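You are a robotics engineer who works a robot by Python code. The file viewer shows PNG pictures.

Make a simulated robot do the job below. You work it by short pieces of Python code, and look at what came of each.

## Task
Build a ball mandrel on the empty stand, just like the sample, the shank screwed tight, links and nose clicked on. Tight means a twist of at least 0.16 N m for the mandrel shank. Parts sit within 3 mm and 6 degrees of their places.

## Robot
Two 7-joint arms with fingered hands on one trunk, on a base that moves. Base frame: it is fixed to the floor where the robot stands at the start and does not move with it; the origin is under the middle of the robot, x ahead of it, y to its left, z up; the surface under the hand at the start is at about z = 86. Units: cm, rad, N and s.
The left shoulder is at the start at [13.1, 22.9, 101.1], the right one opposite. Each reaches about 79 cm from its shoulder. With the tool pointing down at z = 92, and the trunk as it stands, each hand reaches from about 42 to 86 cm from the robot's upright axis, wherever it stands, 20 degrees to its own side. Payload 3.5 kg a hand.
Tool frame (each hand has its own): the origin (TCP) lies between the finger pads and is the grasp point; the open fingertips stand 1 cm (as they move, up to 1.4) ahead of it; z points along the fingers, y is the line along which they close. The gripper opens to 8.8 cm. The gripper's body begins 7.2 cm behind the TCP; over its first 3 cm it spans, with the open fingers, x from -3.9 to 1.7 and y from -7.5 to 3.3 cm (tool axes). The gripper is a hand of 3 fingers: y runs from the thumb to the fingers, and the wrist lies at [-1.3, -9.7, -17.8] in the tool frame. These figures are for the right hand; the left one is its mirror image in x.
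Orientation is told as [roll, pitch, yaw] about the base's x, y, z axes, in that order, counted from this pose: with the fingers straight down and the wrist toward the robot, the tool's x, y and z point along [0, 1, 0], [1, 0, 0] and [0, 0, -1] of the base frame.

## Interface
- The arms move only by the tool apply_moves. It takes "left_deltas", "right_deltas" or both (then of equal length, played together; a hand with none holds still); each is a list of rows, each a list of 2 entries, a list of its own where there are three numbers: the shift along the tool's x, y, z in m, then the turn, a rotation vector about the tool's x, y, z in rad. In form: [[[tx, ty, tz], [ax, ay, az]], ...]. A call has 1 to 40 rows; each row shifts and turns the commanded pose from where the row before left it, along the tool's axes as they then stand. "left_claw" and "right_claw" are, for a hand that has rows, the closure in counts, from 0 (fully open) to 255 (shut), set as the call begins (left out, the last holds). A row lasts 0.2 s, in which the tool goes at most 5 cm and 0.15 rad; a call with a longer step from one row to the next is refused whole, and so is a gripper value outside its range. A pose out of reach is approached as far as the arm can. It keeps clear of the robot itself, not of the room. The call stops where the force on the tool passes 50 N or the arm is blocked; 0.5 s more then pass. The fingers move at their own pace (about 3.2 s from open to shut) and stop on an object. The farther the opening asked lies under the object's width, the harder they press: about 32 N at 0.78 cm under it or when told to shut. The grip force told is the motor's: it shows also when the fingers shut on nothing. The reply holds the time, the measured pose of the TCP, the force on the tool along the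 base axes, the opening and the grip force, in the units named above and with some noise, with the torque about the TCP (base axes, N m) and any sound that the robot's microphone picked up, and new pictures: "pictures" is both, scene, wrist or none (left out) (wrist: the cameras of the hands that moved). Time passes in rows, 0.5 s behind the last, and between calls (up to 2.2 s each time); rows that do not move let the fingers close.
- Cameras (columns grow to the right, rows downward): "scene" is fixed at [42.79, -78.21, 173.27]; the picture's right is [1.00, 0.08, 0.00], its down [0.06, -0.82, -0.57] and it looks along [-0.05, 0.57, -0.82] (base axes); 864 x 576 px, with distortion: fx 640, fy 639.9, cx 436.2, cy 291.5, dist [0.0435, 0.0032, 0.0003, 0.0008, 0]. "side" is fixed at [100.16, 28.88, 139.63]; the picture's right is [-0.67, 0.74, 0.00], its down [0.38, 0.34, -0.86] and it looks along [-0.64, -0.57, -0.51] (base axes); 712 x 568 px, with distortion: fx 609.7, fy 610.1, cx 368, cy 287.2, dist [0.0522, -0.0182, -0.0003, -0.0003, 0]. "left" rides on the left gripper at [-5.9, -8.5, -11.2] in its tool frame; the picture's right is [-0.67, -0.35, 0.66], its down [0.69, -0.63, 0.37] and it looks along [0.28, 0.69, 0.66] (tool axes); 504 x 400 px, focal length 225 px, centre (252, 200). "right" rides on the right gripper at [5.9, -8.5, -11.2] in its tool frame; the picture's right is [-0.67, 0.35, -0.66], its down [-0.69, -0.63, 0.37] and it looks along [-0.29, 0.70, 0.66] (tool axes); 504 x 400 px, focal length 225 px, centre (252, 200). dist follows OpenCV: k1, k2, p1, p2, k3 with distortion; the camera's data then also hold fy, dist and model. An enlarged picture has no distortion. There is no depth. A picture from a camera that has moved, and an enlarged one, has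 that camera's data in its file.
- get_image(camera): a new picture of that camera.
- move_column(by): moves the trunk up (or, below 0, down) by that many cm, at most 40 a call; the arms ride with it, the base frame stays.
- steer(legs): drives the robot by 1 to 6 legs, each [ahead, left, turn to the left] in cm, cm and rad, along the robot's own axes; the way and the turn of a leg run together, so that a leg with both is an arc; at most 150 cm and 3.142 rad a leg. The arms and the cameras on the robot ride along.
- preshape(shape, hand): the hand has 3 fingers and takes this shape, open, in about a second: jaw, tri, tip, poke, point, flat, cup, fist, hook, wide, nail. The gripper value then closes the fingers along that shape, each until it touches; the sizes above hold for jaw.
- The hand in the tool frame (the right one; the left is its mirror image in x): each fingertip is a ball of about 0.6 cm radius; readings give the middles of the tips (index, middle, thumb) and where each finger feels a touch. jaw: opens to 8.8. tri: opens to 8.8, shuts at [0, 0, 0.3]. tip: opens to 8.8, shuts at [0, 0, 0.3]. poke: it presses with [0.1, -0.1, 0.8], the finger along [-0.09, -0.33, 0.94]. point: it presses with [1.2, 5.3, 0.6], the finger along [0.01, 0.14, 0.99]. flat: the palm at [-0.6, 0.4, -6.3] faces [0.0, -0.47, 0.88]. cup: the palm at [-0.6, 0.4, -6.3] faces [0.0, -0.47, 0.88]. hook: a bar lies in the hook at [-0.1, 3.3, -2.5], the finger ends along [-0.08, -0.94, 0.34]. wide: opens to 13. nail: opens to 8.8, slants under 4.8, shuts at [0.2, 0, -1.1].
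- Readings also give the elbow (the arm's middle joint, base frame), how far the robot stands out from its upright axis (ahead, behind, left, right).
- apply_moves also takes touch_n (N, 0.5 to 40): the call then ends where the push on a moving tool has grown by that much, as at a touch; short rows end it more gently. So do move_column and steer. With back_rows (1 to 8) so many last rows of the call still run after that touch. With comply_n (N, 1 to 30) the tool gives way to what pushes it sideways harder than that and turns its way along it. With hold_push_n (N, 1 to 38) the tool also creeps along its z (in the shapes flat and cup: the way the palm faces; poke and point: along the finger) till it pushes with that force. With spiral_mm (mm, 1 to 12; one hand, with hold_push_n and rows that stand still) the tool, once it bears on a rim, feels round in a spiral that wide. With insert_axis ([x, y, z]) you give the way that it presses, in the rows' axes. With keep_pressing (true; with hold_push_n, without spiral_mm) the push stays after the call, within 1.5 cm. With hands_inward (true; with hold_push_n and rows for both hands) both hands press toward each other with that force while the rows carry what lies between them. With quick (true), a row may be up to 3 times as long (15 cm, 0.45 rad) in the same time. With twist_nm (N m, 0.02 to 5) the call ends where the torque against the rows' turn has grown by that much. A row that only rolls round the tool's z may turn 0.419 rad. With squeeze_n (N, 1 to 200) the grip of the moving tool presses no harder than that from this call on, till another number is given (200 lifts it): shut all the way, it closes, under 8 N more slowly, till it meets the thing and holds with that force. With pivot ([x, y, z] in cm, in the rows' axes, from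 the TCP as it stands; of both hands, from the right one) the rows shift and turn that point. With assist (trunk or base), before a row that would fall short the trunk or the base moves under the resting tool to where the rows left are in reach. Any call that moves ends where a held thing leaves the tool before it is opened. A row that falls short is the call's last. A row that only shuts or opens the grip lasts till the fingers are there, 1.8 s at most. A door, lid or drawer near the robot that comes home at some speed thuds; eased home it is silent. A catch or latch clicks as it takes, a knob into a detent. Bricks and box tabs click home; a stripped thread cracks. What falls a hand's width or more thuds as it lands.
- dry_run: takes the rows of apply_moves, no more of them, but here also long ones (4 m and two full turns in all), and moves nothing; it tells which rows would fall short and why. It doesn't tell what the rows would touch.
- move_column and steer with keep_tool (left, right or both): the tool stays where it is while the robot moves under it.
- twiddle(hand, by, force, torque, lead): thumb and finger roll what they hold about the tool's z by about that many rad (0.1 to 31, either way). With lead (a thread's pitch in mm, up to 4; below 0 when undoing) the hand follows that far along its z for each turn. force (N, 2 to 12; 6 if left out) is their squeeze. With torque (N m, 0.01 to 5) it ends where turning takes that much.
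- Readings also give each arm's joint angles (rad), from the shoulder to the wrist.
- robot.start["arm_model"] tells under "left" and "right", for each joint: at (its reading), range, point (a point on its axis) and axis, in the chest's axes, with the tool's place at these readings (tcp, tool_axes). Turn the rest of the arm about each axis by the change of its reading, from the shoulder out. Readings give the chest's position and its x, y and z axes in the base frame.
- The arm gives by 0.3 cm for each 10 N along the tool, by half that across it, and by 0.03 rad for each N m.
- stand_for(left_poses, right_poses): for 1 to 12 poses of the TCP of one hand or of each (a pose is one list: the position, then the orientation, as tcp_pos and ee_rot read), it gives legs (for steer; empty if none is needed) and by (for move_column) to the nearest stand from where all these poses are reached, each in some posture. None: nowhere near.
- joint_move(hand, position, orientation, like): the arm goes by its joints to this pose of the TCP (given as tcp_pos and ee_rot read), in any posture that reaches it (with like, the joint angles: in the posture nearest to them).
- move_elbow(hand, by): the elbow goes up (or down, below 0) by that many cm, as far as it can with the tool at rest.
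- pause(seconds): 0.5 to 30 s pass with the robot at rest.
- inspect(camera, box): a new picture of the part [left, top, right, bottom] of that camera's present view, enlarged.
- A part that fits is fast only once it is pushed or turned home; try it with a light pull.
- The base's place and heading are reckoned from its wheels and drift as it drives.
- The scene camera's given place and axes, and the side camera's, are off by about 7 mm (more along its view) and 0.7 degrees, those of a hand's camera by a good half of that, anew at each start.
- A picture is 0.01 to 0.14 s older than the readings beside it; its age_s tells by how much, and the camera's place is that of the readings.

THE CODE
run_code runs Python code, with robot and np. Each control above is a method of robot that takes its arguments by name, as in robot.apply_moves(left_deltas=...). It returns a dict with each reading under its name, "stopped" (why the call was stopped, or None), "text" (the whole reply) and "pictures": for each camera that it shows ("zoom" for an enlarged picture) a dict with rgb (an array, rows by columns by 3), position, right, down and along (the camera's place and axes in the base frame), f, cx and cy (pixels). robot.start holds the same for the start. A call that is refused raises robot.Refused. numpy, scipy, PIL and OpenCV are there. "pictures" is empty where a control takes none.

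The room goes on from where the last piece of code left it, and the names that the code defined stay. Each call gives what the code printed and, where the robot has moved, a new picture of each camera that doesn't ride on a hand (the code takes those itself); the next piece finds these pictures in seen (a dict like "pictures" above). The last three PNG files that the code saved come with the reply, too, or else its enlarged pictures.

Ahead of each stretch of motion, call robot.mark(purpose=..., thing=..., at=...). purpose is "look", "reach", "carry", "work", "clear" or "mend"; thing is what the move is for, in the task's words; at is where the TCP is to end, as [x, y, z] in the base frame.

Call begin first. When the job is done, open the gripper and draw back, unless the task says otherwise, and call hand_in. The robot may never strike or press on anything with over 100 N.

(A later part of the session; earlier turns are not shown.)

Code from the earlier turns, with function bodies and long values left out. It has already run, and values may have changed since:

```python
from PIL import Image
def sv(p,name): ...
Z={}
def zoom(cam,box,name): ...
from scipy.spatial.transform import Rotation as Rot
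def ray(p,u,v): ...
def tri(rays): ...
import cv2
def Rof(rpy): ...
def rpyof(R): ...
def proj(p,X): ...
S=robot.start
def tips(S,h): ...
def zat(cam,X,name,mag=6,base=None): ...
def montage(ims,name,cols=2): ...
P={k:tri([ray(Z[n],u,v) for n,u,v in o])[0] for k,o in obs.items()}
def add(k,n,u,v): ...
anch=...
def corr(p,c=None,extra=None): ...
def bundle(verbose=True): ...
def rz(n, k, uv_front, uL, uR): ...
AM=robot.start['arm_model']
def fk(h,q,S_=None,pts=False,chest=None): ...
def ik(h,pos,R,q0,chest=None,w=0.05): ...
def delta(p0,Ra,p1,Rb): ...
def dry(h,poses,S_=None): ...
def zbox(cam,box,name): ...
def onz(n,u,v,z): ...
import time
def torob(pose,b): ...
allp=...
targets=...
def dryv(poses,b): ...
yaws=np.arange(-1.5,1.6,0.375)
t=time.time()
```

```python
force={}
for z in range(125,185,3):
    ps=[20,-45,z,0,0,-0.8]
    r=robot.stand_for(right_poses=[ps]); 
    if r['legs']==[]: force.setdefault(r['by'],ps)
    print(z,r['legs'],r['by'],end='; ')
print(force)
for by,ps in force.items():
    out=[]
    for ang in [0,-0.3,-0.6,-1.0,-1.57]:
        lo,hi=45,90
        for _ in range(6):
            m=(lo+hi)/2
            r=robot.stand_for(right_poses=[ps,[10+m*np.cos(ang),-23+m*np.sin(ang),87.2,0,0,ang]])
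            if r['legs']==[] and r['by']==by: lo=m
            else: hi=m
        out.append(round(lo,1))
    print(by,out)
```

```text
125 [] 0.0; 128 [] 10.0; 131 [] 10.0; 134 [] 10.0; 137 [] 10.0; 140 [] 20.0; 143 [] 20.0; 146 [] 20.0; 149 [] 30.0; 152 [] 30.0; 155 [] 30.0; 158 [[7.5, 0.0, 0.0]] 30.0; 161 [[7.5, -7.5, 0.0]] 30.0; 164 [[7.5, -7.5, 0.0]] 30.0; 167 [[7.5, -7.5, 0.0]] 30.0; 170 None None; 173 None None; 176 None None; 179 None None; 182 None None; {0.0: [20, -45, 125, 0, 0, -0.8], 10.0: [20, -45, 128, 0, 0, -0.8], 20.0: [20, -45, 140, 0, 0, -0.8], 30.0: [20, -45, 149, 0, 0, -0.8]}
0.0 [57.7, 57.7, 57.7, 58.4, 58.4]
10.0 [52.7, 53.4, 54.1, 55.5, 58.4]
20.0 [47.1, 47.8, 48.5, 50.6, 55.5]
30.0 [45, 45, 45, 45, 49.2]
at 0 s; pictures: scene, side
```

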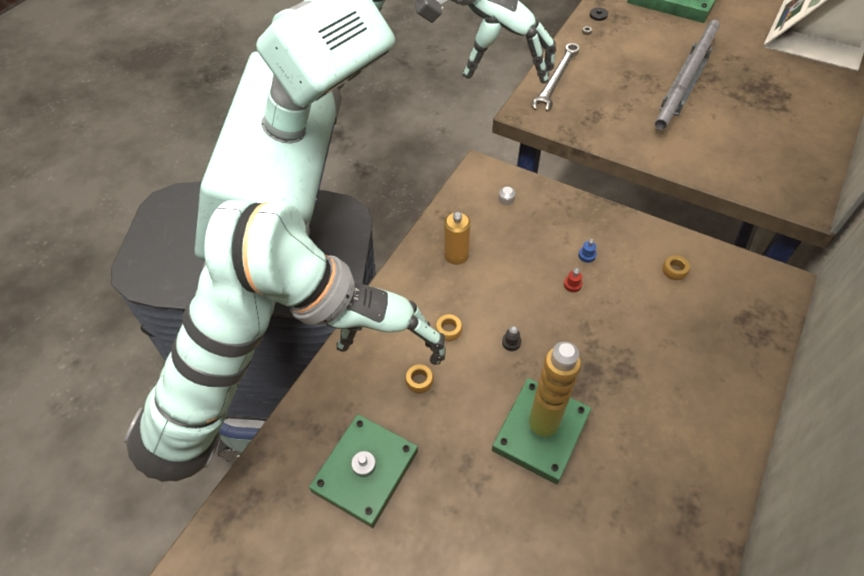

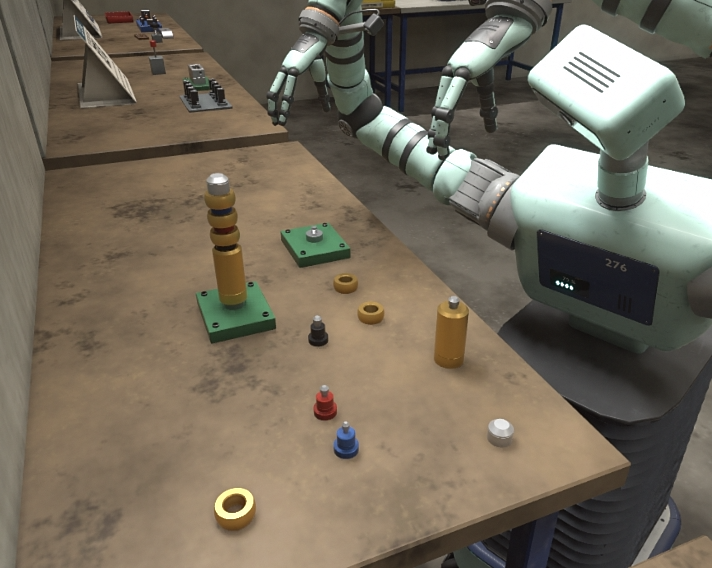

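```python
LOG=[]
def upd(r,show=True):
    global S
    if 'right_tcp_pos' in r: S={**S,**r}
    LOG.append(r['text'])
    if show:
        print('\n'.join(l for l in r['text'].split('\n') if not l.startswith(('left_','chest','stands','trunk','robot x'))))
    return r
robot.mark(purpose='reach',thing='mandrel shank',at=[40.6,-9.1,92.8])
r=upd(robot.move_column(by=13,keep_tool='right'),False); print(r['text'])
```

```text
clock: 2.7
left_tcp_pos: [46.31, -5.98, 133.5]
left_ee_rot: [0.005, -0.003, 0.0]
left_contact_force: [0.2, 0.5, 0.2]
left_ft_torque: [0.01, -0.02, -0.03]
left_grip_width: 8.76
left_finger_force: 0.0
left_shape: jaw
left_fingertips: [[-0.44, 4.91, 0.21], [0.92, 5.0, 0.29], [0.0, -4.96, 0.12]]
left_joint angles: [2.623, 0.55, -1.487, 1.089, 2.498, -2.004, 1.765]
left_elbow: [25.44, 19.73, 139.85]
right_tcp_pos: [34.62, -44.12, 113.52]
right_ee_rot: [0.002, 0.003, 0.0]
right_contact_force: [-0.3, -0.3, 0.1]
right_ft_torque: [0.02, 0.0, 0.0]
right_grip_width: 8.78
right_finger_force: 0.0
right_shape: jaw
right_fingertips: [[0.52, 4.84, 0.25], [-0.92, 5.06, 0.28], [-0.06, -5.04, 0.05]]
right_joint angles: [-0.555, 1.543, 1.318, 2.094, 2.253, -1.812, 0.979]
right_elbow: [1.99, -54.1, 116.55]
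trunk travel left (down, up): [-21.4, 24.1]
robot x, y, heading: [0.2, 0.0, 0.0]
stands out: [52.8, 23.0, 28.8, 60.8]
chest position: [1.91, -0.29, 113.51]
chest axes: [[0.9877, 0.0003, -0.1565], [0.0, 1.0, 0.002], [0.1565, -0.0019, 0.9877]]
at 3 s; pictures: scene, side
```

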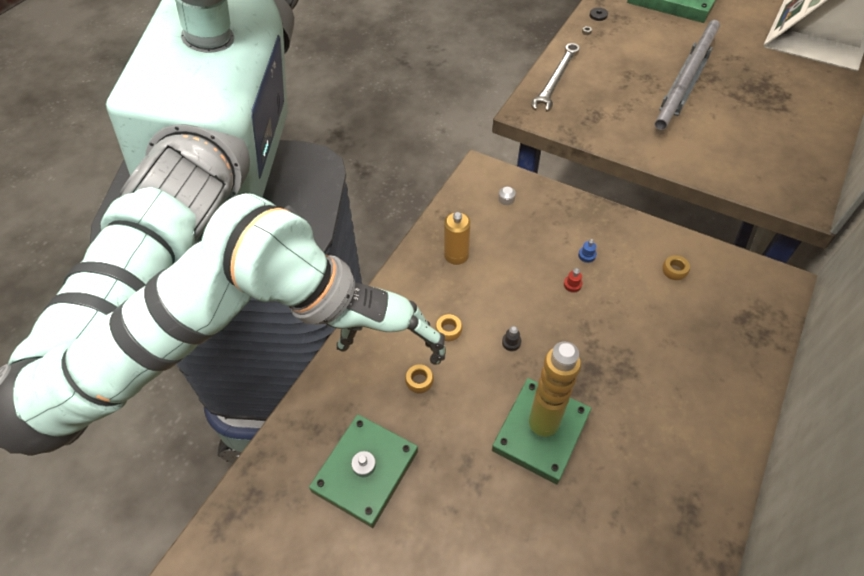

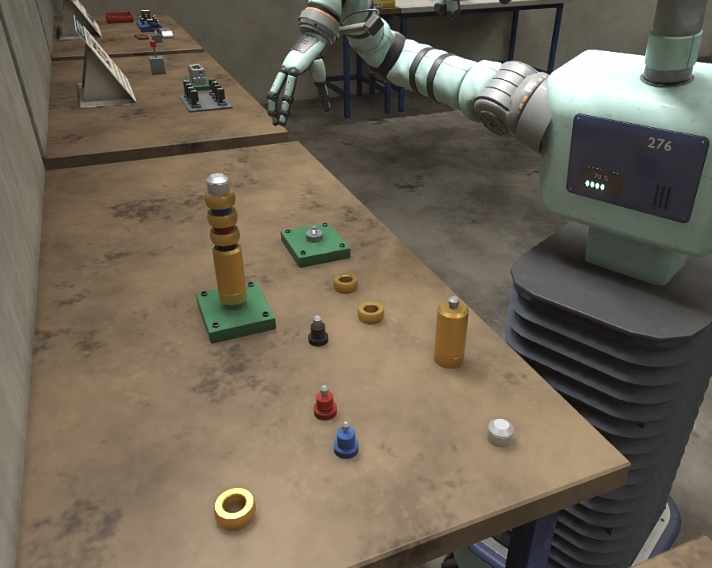

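```python
print(yaws)
def scan(b,targets=targets,yaws=yaws,up=7):
    line=''
    for k,z in targets:
        s=''
        for y in yaws:
            tx=dryv([([P[k][0],P[k][1],z+up],y),([P[k][0],P[k][1],z],y)],b)
            s+='O' if tx.startswith('every') else '.'
        line+=f' {k}:{s}'
    print(b,line)
for b in [(0,0,0),(0,0,.9),(4,5,.7),(8,10,.45),(12,15,.3)]: scan(b)
print(dry('right',[([29.9,-48.3,97],0.)]+[([29.9,-48.3,97],y) for y in np.arange(0.2,3.1,0.2)]))
print(dry('right',[([29.9,-48.3,97],0.)]+[([29.9,-48.3,97],-y) for y in np.arange(0.2,3.1,0.2)]))
p=zat('side',P['stud']-[0,0,.6],'s_thread',mag=6); im=cv2.resize(p['rgb'][220:360,280:440],None,fx=5,fy=5,interpolation=cv2.INTER_CUBIC); Image.fromarray(im).save('thr.png')
q=corr(p); print((proj(q,P['stud'])-[280,220])*5,(proj(q,P['stud']-[0,0,1])-[280,220])*5)
```

```text
[-1.5   -1.125 -0.75  -0.375  0.     0.375  0.75   1.125  1.5  ]
(0, 0, 0)  shank:.O...OOOO black:OOOOOOOOO ring1:..OOOOOOO red:OOOOOOOOO ring2:...OOOOOO blue:.OOOOOOOO ring3:......... nose:..OOOOOOO stud:OOOOOOOO. stud:.OOOOO...
(0, 0, 0.9)  shank:......... black:....OOOOO ring1:......OOO red:..OOOOOOO ring2:.......OO blue:..OOOOOOO ring3:.OOOOOOOO nose:....O.OOO stud:...OOO... stud:...O.....
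(4, 5, 0.7)  shank:......... black:....OOOOO ring1:.....OOOO red:..OOOOOOO ring2:......OOO blue:.OOOOOOOO ring3:OOOOOOOOO nose:.......OO stud:.OOOOO... stud:..OO.....
(8, 10, 0.45)  shank:......... black:.O.OOOOOO ring1:....OOOOO red:.OOOOOOOO ring2:......OOO blue:..OOOOOOO ring3:OOOOOOOOO nose:.......OO stud:OOOOOO... stud:.OOOO....
(12, 15, 0.3)  shank:......... black:.OOOOOOOO ring1:...OOOOOO red:.OOOOOOOO ring2:.....OOOO blue:..OOOOOOO ring3:OOOOOOOOO nose:........O stud:OOOOOO... stud:OOOOO....
right hand would fall short: row 10, 11, 12, 13, 14, 15, 16 (row 10: joint 5 at its end (1 is at the shoulder); short by 0.3 cm and 0.244 rad; another posture of the arm reaches the last pose; with assist the robot looks for a place from which the rows are in reach)
right fingertips at the last pose, as now bent (base frame): [[25.0, -48.0, 97.0], [25.1, -46.6, 96.9], [34.9, -48.9, 97.2]]
right hand would fall short: row 10, 11, 12, 13, 14, 15, 16 (row 10: joint 1, 7 at its end (1 is at the shoulder); short by 0.1 cm and 0.209 rad; another posture of the arm reaches the last pose; with assist the robot looks for a place from which the rows are in reach)
right fingertips at the last pose, as now bent (base frame): [[25.1, -49.4, 97.0], [24.8, -48.0, 96.9], [34.9, -47.5, 97.1]]
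[450.536 235.998] [457.871 379.453]
at 3 s; pictures: scene, side, thr.png
```

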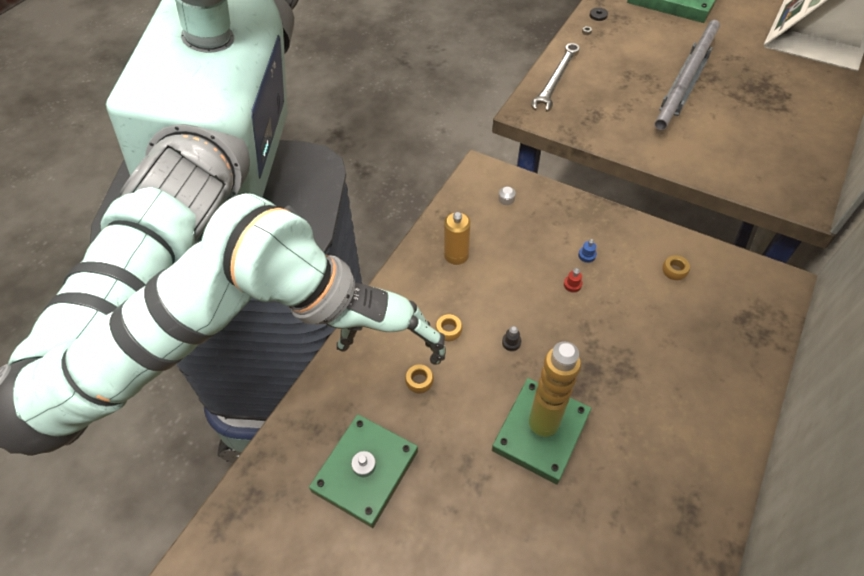

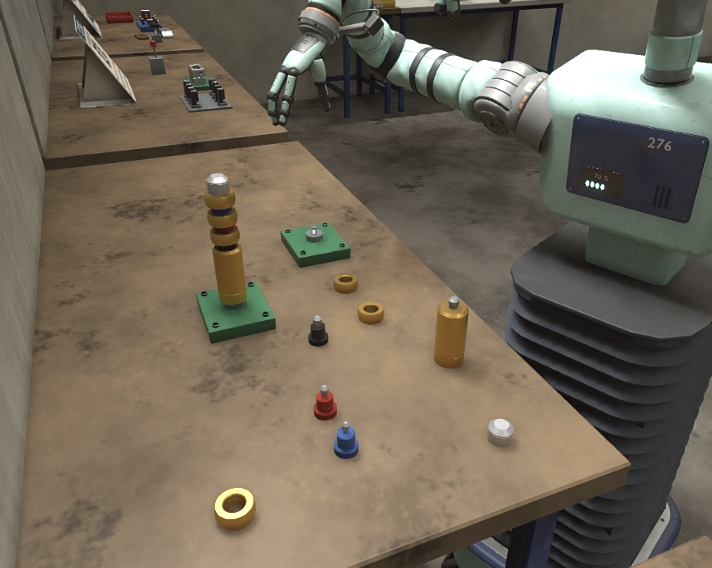

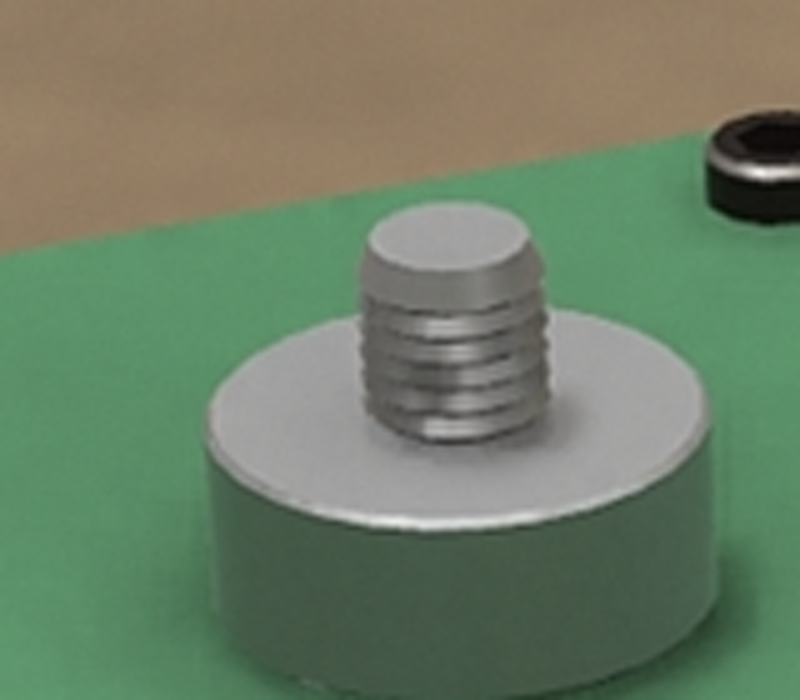

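```python
from scipy.interpolate import BSpline
def cur(): return np.array(S['right_tcp_pos'],float),Rof(S['right_ee_rot'])
def claw(w): return int(round(np.clip(255*(1-w/8.8),0,255)))
def path(ctrl,yaw,vmax=4.2,wmax=0.13,nmin=3,rspan=(0,1),start=None):
    """smooth rows from the present pose along a spline with these control points, turning on the way"""
    p0,Ra=start or cur(); Rb=yaw if np.ndim(yaw)==2 else Rof(yaw if np.ndim(yaw) else [0,0,yaw])
    C=np.array([p0]+[np.array(c,float) for c in ctrl]); k=min(2,len(C)-1)
    kn=np.r_[np.zeros(k),np.linspace(0,1,len(C)-k+1),np.ones(k)]
    D=BSpline(kn,C,k)(np.linspace(0,1,400)); L=np.r_[0,np.cumsum(np.linalg.norm(np.diff(D,axis=0),axis=1))]
    rv=Rot.from_matrix(Ra.T@Rb).as_rotvec()
    for n in range(nmin,41):
        t=np.linspace(0,1,n+1); tm=(t[1:]+t[:-1])/2
        v=np.minimum(1,np.minimum(tm,1-tm)/0.3); s=np.r_[0,np.cumsum(v)];s/=s[-1]
        pts=np.array([np.interp(s*L[-1],L,D[:,i]) for i in range(3)]).T
        f=np.clip((s-rspan[0])/(rspan[1]-rspan[0]),0,1)
        Rs=[Ra@Rot.from_rotvec(rv*x).as_matrix() for x in f]
        rows=[delta(pts[i],Rs[i],pts[i+1],Rs[i+1]) for i in range(n)]
        if max(np.linalg.norm(r[0]) for r in rows)*100<=vmax and max(np.linalg.norm(r[1]) for r in rows)<=wmax: break
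    path.pts=pts
    return rows
def go(ctrl,yaw,show=True,vmax=4.2,wmax=0.13,nmin=3,rspan=(0,1),**kw):
    rows=path(ctrl,yaw,vmax,wmax,nmin,rspan)
    t=robot.dry_run(right_deltas=rows)['text']
    if not t.startswith('every'): raise Exception(t)
    return upd(robot.apply_moves(right_deltas=rows,**kw),show)
ZR=[[0,0,0],[0,0,0]]
def over(xy,z,yaw,off=(-0.12,0)):
    R=Rof([0,0,yaw]); return np.array([xy[0],xy[1],z])-R@np.array([off[0],off[1],0])
def circ(im,q,c,r,z,col=(0,255,0),step=1):
    a=np.linspace(0,2*np.pi,48,endpoint=False)
    for u,v in proj(q,np.c_[c[0]+r*np.cos(a),c[1]+r*np.sin(a),np.full(len(a),z)])[::step]:
        if 0<=u<im.shape[1]-1 and 0<=v<im.shape[0]-1: im[int(round(v)),int(round(u))]=col
def look(X,tag,circles=[],showtips=True,hmag=2.5):
    ims=[]
    for cam in ['scene','side','right']:
        p=zat(cam,X,tag+'_'+cam,mag=6 if cam!='right' else hmag); q=corr(p); im=p['rgb'].copy()
        if showtips:
            for t in tips(S,'right'):
                u,v=proj(q,t); rr=q['f']*0.6/((t-q['position'])@q['along']); cv2.circle(im,(int(round(u)),int(round(v))),int(rr),(255,0,0),1)
        for c,r,z in circles: circ(im,q,c,r,z)
        ims.append(im)
    montage(ims[:2],'v1.png'); Image.fromarray(ims[2]).resize((1008,800),Image.BICUBIC).save('v2.png')
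g=over(P['shank'],99.5,0.75)
robot.mark(purpose='reach',thing='mandrel shank',at=[float(g[0]),float(g[1]),92.8])
go([g+[0,-3,7],g],0.75,right_claw=claw(6.6))
look(P['shank']+[0,0,2],'t1',[(P['shank'],2.15,94.55),(P['shank'],1.75,95),(P['shank'],.45,96.45)])
```

```text
clock: 6.0
right_tcp_pos: [40.51, -9.03, 99.59]
right_ee_rot: [-0.001, 0.002, 0.753]
right_contact_force: [-0.4, -0.2, 0.9]
right_ft_torque: [-0.01, -0.02, 0.03]
right_grip_width: 6.53
right_finger_force: 0.1
right_shape: jaw
right_fingertips: [[0.51, 3.75, 0.34], [-0.84, 3.84, 0.3], [0.02, -3.88, 0.35]]
right_joint angles: [-0.932, 2.559, 1.218, 2.231, 1.555, -0.737, 1.096]
right_elbow: [24.16, -40.57, 129.25]
right joints allow a turn about the tool's z of: [0.175, -0.175]
at 6 s; pictures: scene, side, v1.png, v2.png
```

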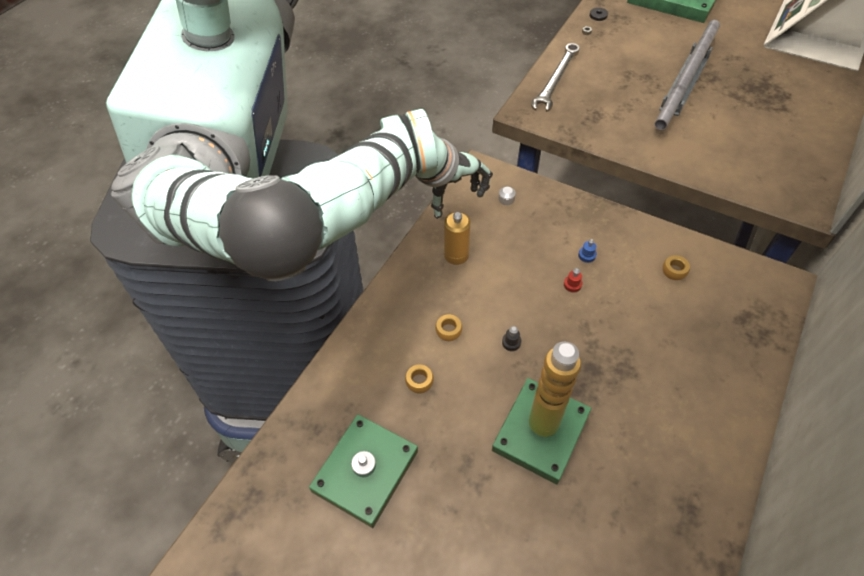

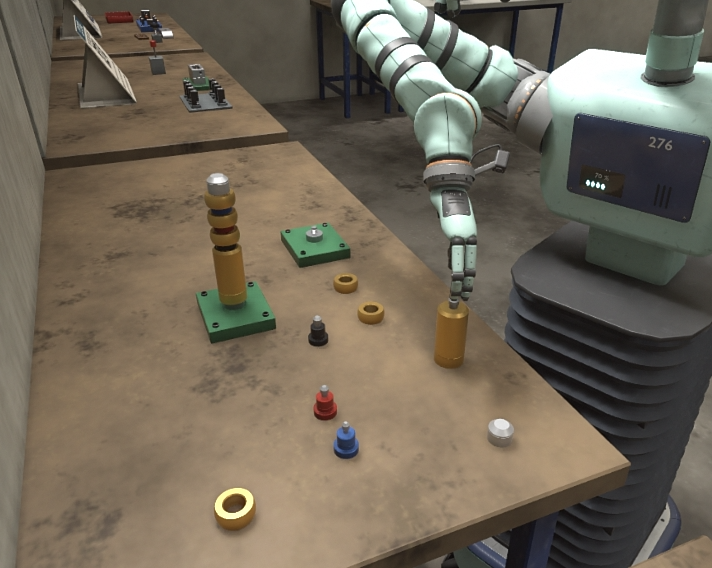

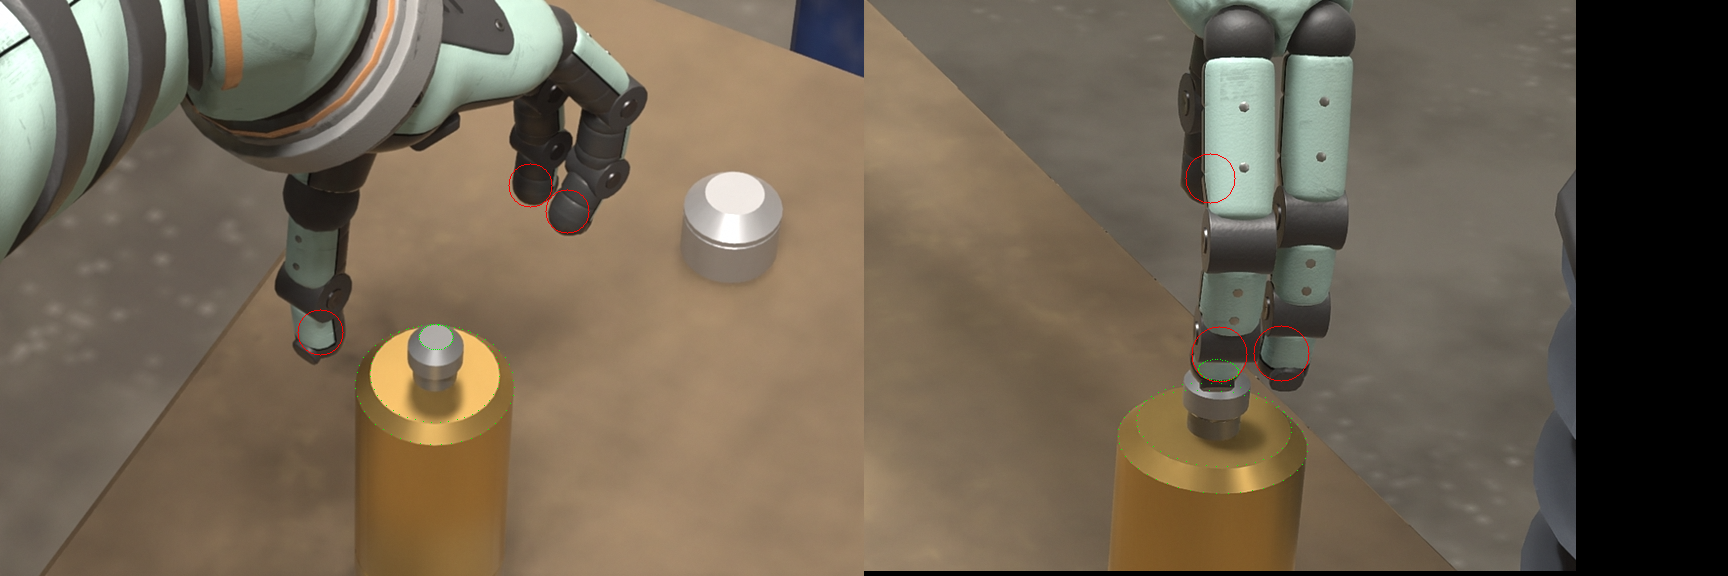

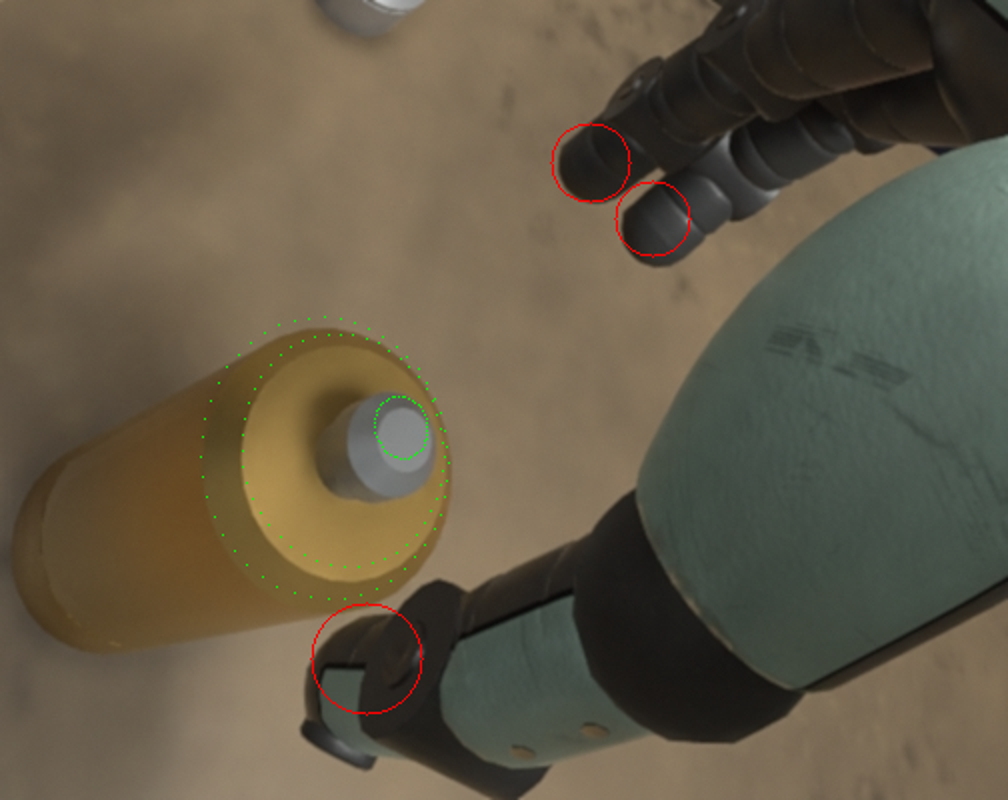

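```python
def marks(tag,keys,name='m1.png'):
    base=robot.get_image(camera='right')['pictures']['right']; base['cam']='right'; qb=corr(base); ims=[];kk=[]
    for k in keys:
        u,v=proj(qb,P[k])
        if (P[k]-qb['position'])@qb['along']>0 and 5<u<499 and 5<v<395:
            p=zat('right',P[k],tag+'_'+k,base=qb); p['sig']=0.05; im=p['rgb'].copy(); u,v=proj(corr(p),P[k])
            cv2.drawMarker(im,(int(round(u)),int(round(v))),(0,255,0),cv2.MARKER_CROSS,7,1); cv2.putText(im,k,(5,20),0,.7,(255,255,255),1); ims.append(im); print(k,round(u,1),round(v,1))
    montage(ims,name,3)
marks('h1',['shank','nose','red','blue','ring3','black'])
```

```text
shank 251.2 198.4
nose 254.9 199.4
red 251.2 201.6
blue 254.5 198.5
ring3 254.8 200.4
at 6 s; pictures: m1.png
```

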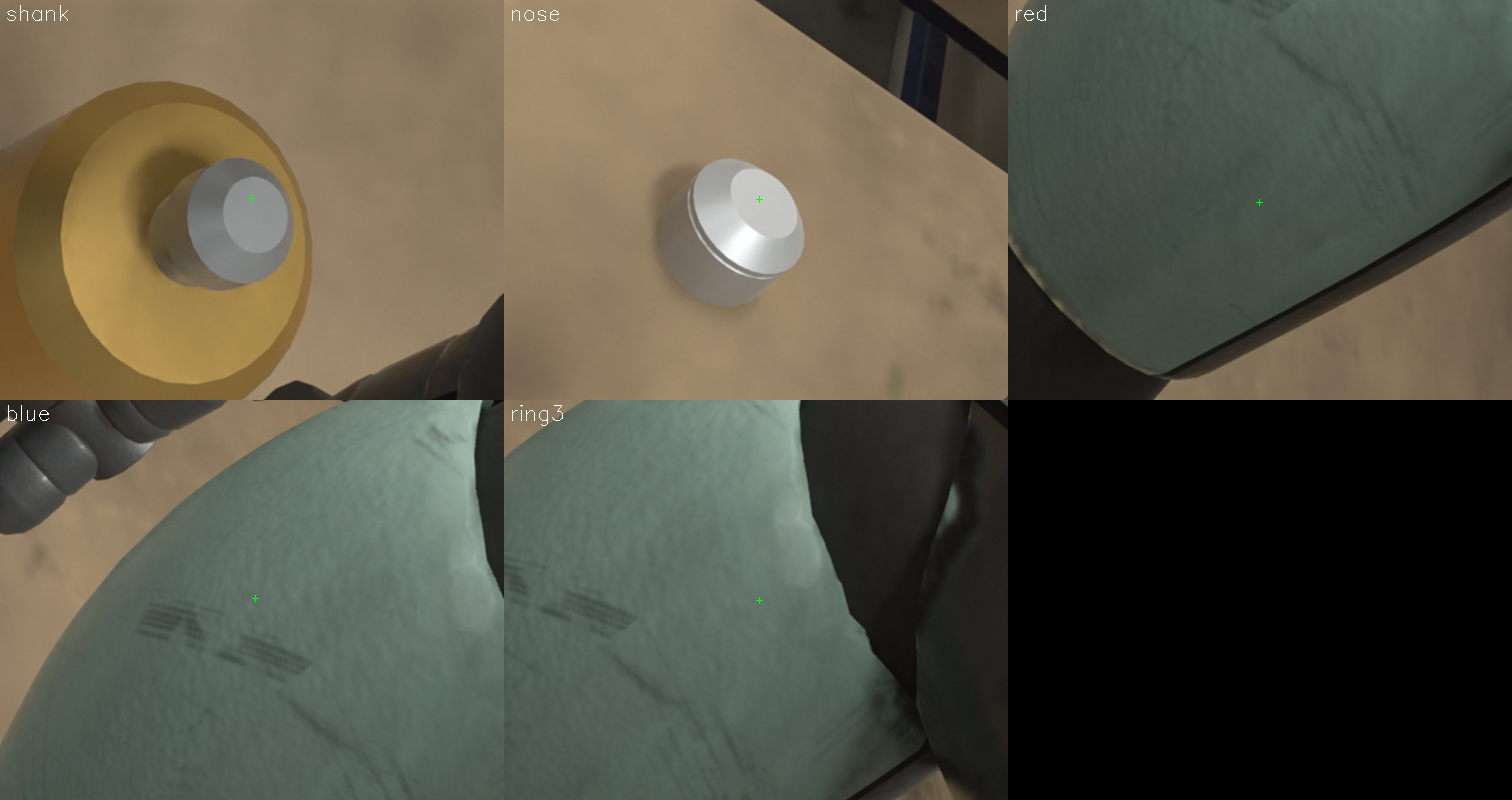

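```python
add('shank','h1_shank',255,215); add('nose','h1_nose',764-504,203.5)
T=tips(S,'right')
anch+=[('t1_scene',532,185,T[0],.1),('t1_scene',569,214,T[1],.1),('t1_right',298,83.5,T[0],.08),('t1_right',329.5,115,T[1],.08)]
bundle()
g=over(P['shank'],92.8,0.75)
go([g],0.75,vmax=2.2,show=False)
print(S['right_tcp_pos'],S['right_contact_force'],S['stopped'])
upd(robot.apply_moves(right_deltas=[ZR],right_claw=255))
look(P['shank']+[0,0,-3],'t2',[(P['shank'],2.15,94.55),(P['shank'],1.75,95),(P['shank'],.45,96.45),(P['shank'],2.15,86)])
```

```text
cost 29.40659469293769
scene [-0.189 -0.234  0.036] [-0.126 -0.083  0.63 ]
side [ 0.295 -0.65  -0.417] [-0.314 -0.331 -0.182]
left [ 0.084 -0.275  0.099] [-0.129 -0.303 -0.132]
right [0.147 0.064 0.951] [-0.283  0.098 -0.175]
shank [40.576 -9.181 96.535] [0.042 0.041 0.058]
nose [49.103  4.477 88.424] [0.059 0.058 0.072]
stud [ 30.009 -48.167  90.758] [0.056 0.047 0.068]
bA [ 28.587 -42.257  88.648] [0.053 0.043 0.066]
bB [ 35.462 -45.437  88.651] [0.053 0.046 0.067]
bC [ 31.431 -54.135  88.646] [0.063 0.055 0.068]
bD [ 24.55  -50.949  88.643] [0.065 0.054 0.068]
black [ 50.097 -26.275  90.46 ] [0.05  0.042 0.062]
ring1 [ 36.265 -33.924  87.841] [0.045 0.04  0.065]
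ring2 [ 40.152 -24.61   87.847] [0.044 0.042 0.064]
red [ 60.22  -14.426  90.424] [0.06  0.051 0.064]
blue [62.988 -8.012 90.425] [0.066 0.056 0.065]
ring3 [ 77.376 -10.335  87.849] [0.085 0.07  0.066]
stop [ 54.34  -40.717 109.646] [0.059 0.042 0.049]
sA [ 52.911 -34.834  88.641] [0.055 0.047 0.065]
sB [ 59.805 -38.03   88.643] [0.063 0.056 0.066]
sC [ 55.761 -46.735  88.64 ] [0.064 0.058 0.067]
sD [ 48.884 -43.51   88.643] [0.057 0.049 0.066]
  res shank h1_shank [ 0.022 -0.056]
  res anch scene_left_t0 [ 0.009 -0.072]
  res anch scene_left_t0 [ 0.108 -0.102]
  res anch scene_right_t0 [-0.023  0.141]
  res anch scene_right_t0 [-0.147  0.134]
  res anch side_left_t0 [0.046 0.062]
  res anch side_left_t0 [-0.002 -0.059]
  res anch side_right_t0 [0.017 0.061]
  res anch side_right_t0 [-0.089 -0.136]
  res anch left_tip0 [-0.048  0.058]
  res anch left_tip2 [-0.091 -0.076]
  res anch right_tip0 [-0.013  0.155]
  res anch right_tip0 [0.08  0.015]
  res anch right_tip2 [0.191 0.06 ]
  res anch t1_scene [-0.038 -0.07 ]
  res anch t1_right [-0.058  0.023]
  res anch t1_right [-0.066 -0.084]
Traceback (most recent call last):
  File "code23", line 7, in <module>
    go([g],0.75,vmax=2.2,show=False)
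    ~~^^^^^^^^^^^^^^^^^^^^^^^^^^^^^^
  File "code21", line 25, in go
    if not t.startswith('every'): raise Exception(t)
                                  ^^^^^^^^^^^^^^^^^^
Exception: right hand would fall short: row 3, 4 (row 3: joint 1, 2 at its end (1 is at the shoulder); short by 1.5 cm and 0.0 rad; another posture of the arm reaches the last pose; with assist the robot looks for a place from which the rows are in reach)
right fingertips at the last pose, as now bent (base frame): [[43.0, -6.0, 92.6], [44.0, -7.0, 92.6], [37.6, -11.6, 92.6]]
at 6 s; pictures: scene, side
```

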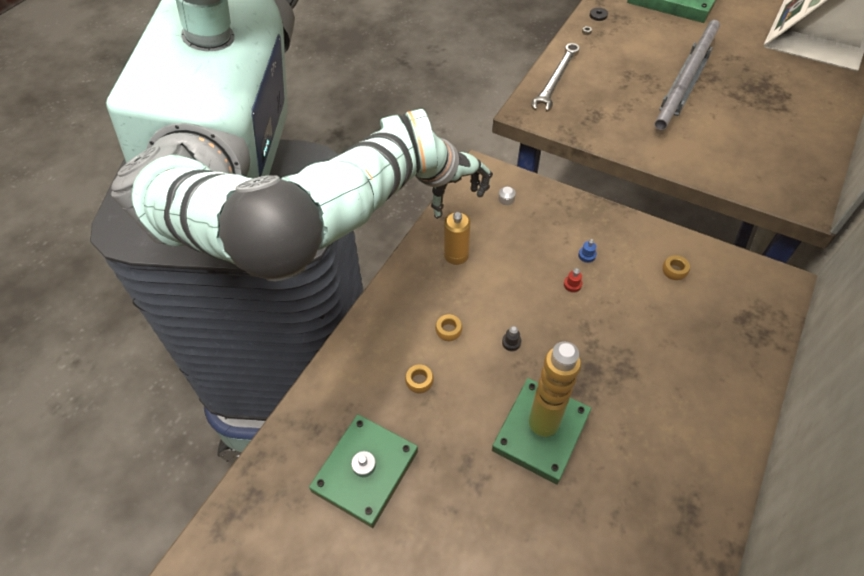

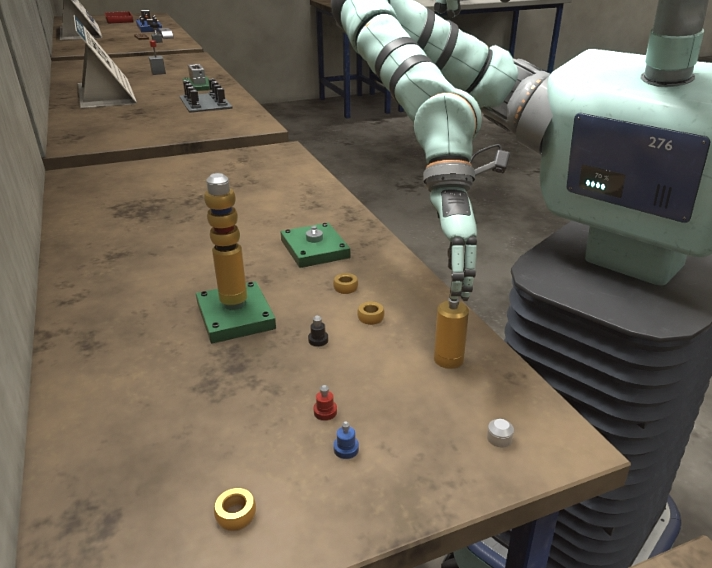

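```python
for y in [0.9,1.0,1.1,1.2,1.3,1.4]:
    g=over(P['shank'],92.9,y); rows=path([g],y,vmax=2.2)
    g2=over(P['stud'],99,1.35)
    rows2=path([g+[0,0,6],g2+[0,0,3],g2],1.35,start=(g,Rof([0,0,y])))
    print(y,len(rows),len(rows2),robot.dry_run(right_deltas=rows+rows2)['text'].split('\n')[0])
```

```text
0.9 5 15 right hand would fall short: row 3, 4 (row 3: joint 1, 2 at its end (1 is at the shoulder); short by 0.8 cm and 0.017 rad; another posture of the arm reaches the last pose; with assist the robot looks for a place from which the rows are in reach)
1.0 5 15 right hand would fall short: row 3, 4 (row 3: joint 1, 2 at its end (1 is at the shoulder); short by 0.5 cm and 0.017 rad; another posture of the arm reaches the last pose; with assist the robot looks for a place from which the rows are in reach)
1.1 5 15 right hand would fall short: row 4 (row 4: joint 1, 2 at its end (1 is at the shoulder); short by 1.9 cm and 0.087 rad; another posture of the arm reaches the last pose; with assist the robot looks for a place from which the rows are in reach)
1.2 5 15 right hand would fall short: row 4 (row 4: joint 1, 2 at its end (1 is at the shoulder); short by 1.9 cm and 0.122 rad; another posture of the arm reaches the last pose; with assist the robot looks for a place from which the rows are in reach)
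1.3 6 15 right hand would fall short: row 4, 5 (row 4: joint 1, 2 at its end (1 is at the shoulder); short by 0.8 cm and 0.07 rad; another posture of the arm reaches the last pose; with assist the robot looks for a place from which the rows are in reach)
1.4 8 15 right hand would fall short: row 5, 6, 7 (row 5: joint 1, 2 at its end (1 is at the shoulder); short by 0.6 cm and 0.052 rad; another posture of the arm reaches the last pose; with assist the robot looks for a place from which the rows are in reach)
at 6 s; pictures: scene, side
```

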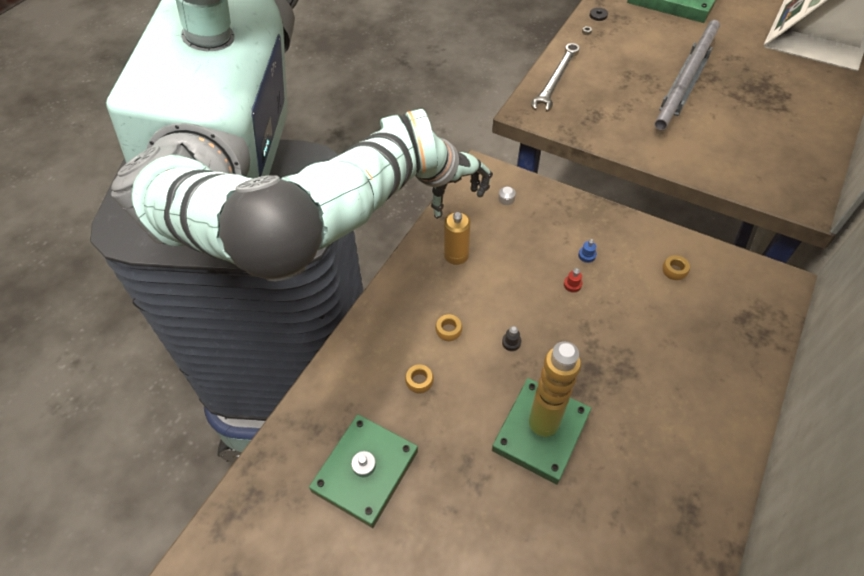

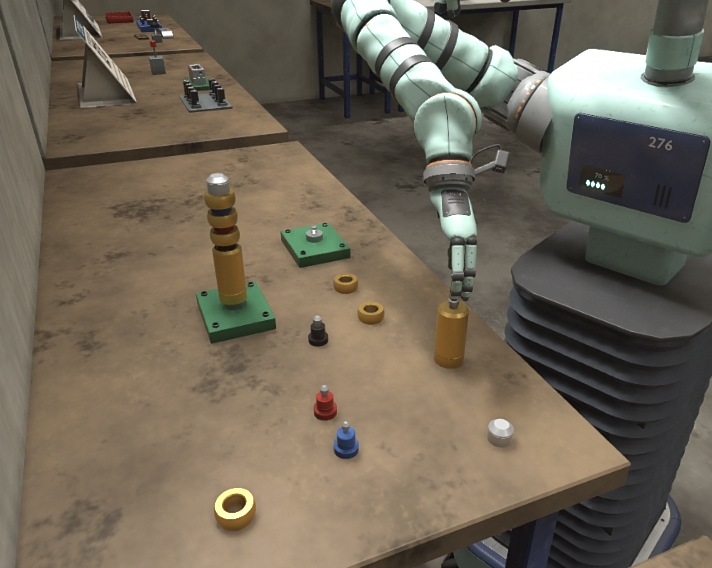

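```python
RG=np.array(AM['right']['range'])
def manifold(pos,R,q0,step=0.08,n=70,ext=0.4):
    def err(q):
        p,Rt=fk('right',q); return np.r_[p-pos,30*Rot.from_matrix(Rt@R.T).as_rotvec()]
    def jac(q):
        e=err(q); return np.array([(err(q+1e-5*np.eye(7)[i])-e)/1e-5 for i in range(7)]).T,e
    q=np.array(q0,float)
    for _ in range(30):
        J,e=jac(q); dq=np.linalg.pinv(J)@e; q-=dq*min(1,0.3/np.abs(dq).max()) if np.abs(dq).max()>0 else 0
    out={}
    for sg in (1,-1):
        qq=q.copy(); prev=None; L=[]
        for i in range(n):
            J,e=jac(qq); nv=np.linalg.svd(J)[2][-1]
            if prev is None: nv*=sg*np.sign(nv[0])
            elif nv@prev<0: nv=-nv
            prev=nv; qq=qq+step*nv
            for _ in range(2):
                J,e=jac(qq); qq-=np.linalg.pinv(J)@e
            m=np.minimum(qq-RG[:,0],RG[:,1]-qq).min()
            if m<-ext: break
            L.append(qq.copy())
        out[sg]=L
    return out[-1][::-1]+[q]+out[1]
def showman(pos,yaw,q0=None,every=4):
    for q in manifold(np.array(pos,float),Rof([0,0,yaw]),S['right_joint angles'] if q0 is None else q0)[::every]:
        m=np.minimum(q-RG[:,0],RG[:,1]-q); print(q.round(2),'margin %.2f j%d'%(m.min(),m.argmin()+1),'elbow',fk('right',q,pts=True)[2][3].round(1))
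showman(S['right_tcp_pos'],0.75); print(); showman(over(P['shank'],92.9,.75),0.75)
```

```text
[-1.54  2.54  1.85  2.22  1.56 -1.13  1.08] margin -0.39 j1 elbow [ 25.7 -43.9 119.9]
[-1.34  2.52  1.64  2.22  1.55 -1.    1.08] margin -0.19 j1 elbow [ 25.3 -43.3 123. ]
[-1.14  2.53  1.42  2.22  1.55 -0.86  1.09] margin 0.01 j1 elbow [ 24.9 -42.3 125.9]
[-0.94  2.56  1.21  2.22  1.54 -0.73  1.09] margin 0.01 j2 elbow [ 24.3 -40.9 128.8]
[-0.76  2.61  1.01  2.23  1.53 -0.58  1.1 ] margin -0.05 j2 elbow [ 23.5 -39.  131.7]
[-0.59  2.7   0.82  2.24  1.5  -0.41  1.12] margin -0.13 j2 elbow [ 22.6 -36.4 134.5]
[-0.45  2.81  0.65  2.24  1.42 -0.23  1.19] margin -0.24 j2 elbow [ 21.5 -33.2 137. ]
[-0.37  2.89  0.56  2.25  1.25 -0.11  1.36] margin -0.32 j2 elbow [ 20.7 -30.8 138.3]
[-0.34  2.92  0.53  2.25  1.02 -0.07  1.58] margin -0.36 j2 elbow [ 20.4 -29.8 138.8]
[-0.33  2.94  0.51  2.25  0.8  -0.05  1.8 ] margin -0.37 j2 elbow [ 20.2 -29.3 139. ]
[-0.33  2.95  0.5   2.25  0.57 -0.05  2.03] margin -0.38 j2 elbow [ 20.1 -29.  139.1]
[-0.32  2.96  0.49  2.25  0.35 -0.04  2.25] margin -0.39 j2 elbow [ 20.1 -28.8 139.2]
[-0.32  2.96  0.49  2.25  0.12 -0.04  2.48] margin -0.40 j2 elbow [ 20.  -28.6 139.2]

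[-1.5   2.59  1.57  2.21  1.26 -0.93  1.18] margin -0.35 j1 elbow [ 26.6 -42.9 119.4]
[-1.31  2.6   1.37  2.21  1.22 -0.8   1.24] margin -0.16 j1 elbow [ 26.8 -41.7 122.6]
[-1.12  2.63  1.17  2.22  1.16 -0.67  1.32] margin -0.07 j2 elbow [ 26.9 -40.1 125.6]
[-0.95  2.69  0.99  2.22  1.07 -0.55  1.44] margin -0.13 j2 elbow [ 26.7 -38.  128.4]
[-0.82  2.76  0.84  2.23  0.93 -0.44  1.6 ] margin -0.20 j2 elbow [ 26.5 -35.7 130.7]
[-0.73  2.83  0.74  2.23  0.75 -0.36  1.8 ] margin -0.27 j2 elbow [ 26.2 -33.5 132.4]
[-0.67  2.89  0.66  2.24  0.55 -0.32  2.02] margin -0.32 j2 elbow [ 25.9 -31.8 133.6]
[-0.62  2.94  0.61  2.24  0.35 -0.29  2.24] margin -0.37 j2 elbow [ 25.6 -30.2 134.5]
at 6 s; pictures: none, as the robot has not moved
```

```python
def best(pos,yaw,q0):
    M=manifold(np.array(pos,float),Rof([0,0,yaw]),q0,step=0.12,n=30,ext=0.6)
    m=[np.minimum(q-RG[:,0],RG[:,1]-q).min() for q in M]; i=int(np.argmax(m)); return round(m[i],3),M[i].round(2),fk('right',M[i],pts=True)[2][3].round(0)
for z in [93.6,92.9]:
    for y in [0.75,1.0,1.2,1.4,1.6,1.8]:
        print(z,y,*best(over(P['shank'],z,y),y,S['right_joint angles']))
for y in [1.4,1.5,1.6]:
  for sp in [0.5,0.7]:
    g=over(P['shank'],92.9,y); rows=path([g],y,vmax=2.2,rspan=(0,sp))
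    g2=over(P['stud'],99,1.35)
    rows2=path([g+[0,0,6],g2+[0,0,3],g2],1.35,start=(g,Rof([0,0,y])))
    print(y,sp,len(rows),len(rows2),robot.dry_run(right_deltas=rows+rows2)['text'].split('\n')[0])
```

```text
93.6 0.75 -0.044 [-1.17  2.61  1.24  2.22  1.22 -0.72  1.27] [ 27. -41. 125.]
93.6 1.0 -0.037 [-1.19  2.59  1.25  2.15  1.48 -0.56  0.7 ] [ 26. -41. 125.]
93.6 1.2 -0.029 [-1.18  2.59  1.22  2.08  1.86 -0.49  0.13] [ 26. -41. 125.]
93.6 1.4 -0.048 [-1.19  2.61  1.23  2.    2.26 -0.55 -0.38] [ 27. -41. 124.]
93.6 1.6 -0.083 [-1.23  2.64  1.27  1.91  2.51 -0.7  -0.71] [ 27. -40. 124.]
93.6 1.8 -0.122 [-1.24  2.69  1.27  1.83  2.71 -0.85 -0.96] [ 28. -39. 123.]
92.9 0.75 -0.052 [-1.19  2.62  1.24  2.22  1.19 -0.72  1.29] [ 27. -41. 124.]
92.9 1.0 -0.048 [-1.13  2.61  1.16  2.15  1.43 -0.49  0.73] [ 27. -41. 125.]
92.9 1.2 -0.04 [-1.18  2.61  1.21  2.08  1.83 -0.47  0.14] [ 27. -41. 124.]
92.9 1.4 -0.057 [-1.21  2.62  1.22  2.    2.24 -0.53 -0.39] [ 27. -41. 124.]
92.9 1.6 -0.095 [-1.2   2.66  1.21  1.91  2.56 -0.65 -0.78] [ 28. -40. 124.]
92.9 1.8 -0.129 [-1.25  2.69  1.27  1.82  2.7  -0.84 -0.97] [ 28. -39. 123.]
1.4 0.5 15 15 right hand would fall short: row 8, 10, 12 (row 8: joint 1, 2 at its end (1 is at the shoulder); short by 0.7 cm and 0.07 rad; another posture of the arm reaches the last pose; with assist the robot looks for a place from which the rows are in reach)
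1.4 0.7 11 15 right hand would fall short: row 7, 8, 9 (row 7: joint 1, 2 at its end (1 is at the shoulder); short by 1.0 cm and 0.122 rad; another posture of the arm reaches the last pose; with assist the robot looks for a place from which the rows are in reach)
1.5 0.5 17 15 right hand would fall short: row 8, 9, 11, 13, 15 (row 8: joint 1, 2 at its end (1 is at the shoulder); short by 0.5 cm and 0.087 rad; another posture of the arm reaches the last pose; with assist the robot looks for a place from which the rows are in reach)
1.5 0.7 12 15 right hand would fall short: row 7, 8, 9, 12 (row 7: joint 1, 2 at its end (1 is at the shoulder); short by 0.8 cm and 0.122 rad; another posture of the arm reaches the last pose; with assist the robot looks for a place from which the rows are in reach)
1.6 0.5 19 15 right hand would fall short: row 9, 10, 12, 14, 17 (row 9: joint 1, 2 at its end (1 is at the shoulder); short by 0.5 cm and 0.105 rad; another posture of the arm reaches the last pose; with assist the robot looks for a place from which the rows are in reach)
1.6 0.7 14 15 right hand would fall short: row 7, 8, 9, 11 (row 7: joint 1, 2 at its end (1 is at the shoulder); short by 0.3 cm and 0.052 rad; another posture of the arm reaches the last pose; with assist the robot looks for a place from which the rows are in reach)
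at 6 s; pictures: scene, side
```

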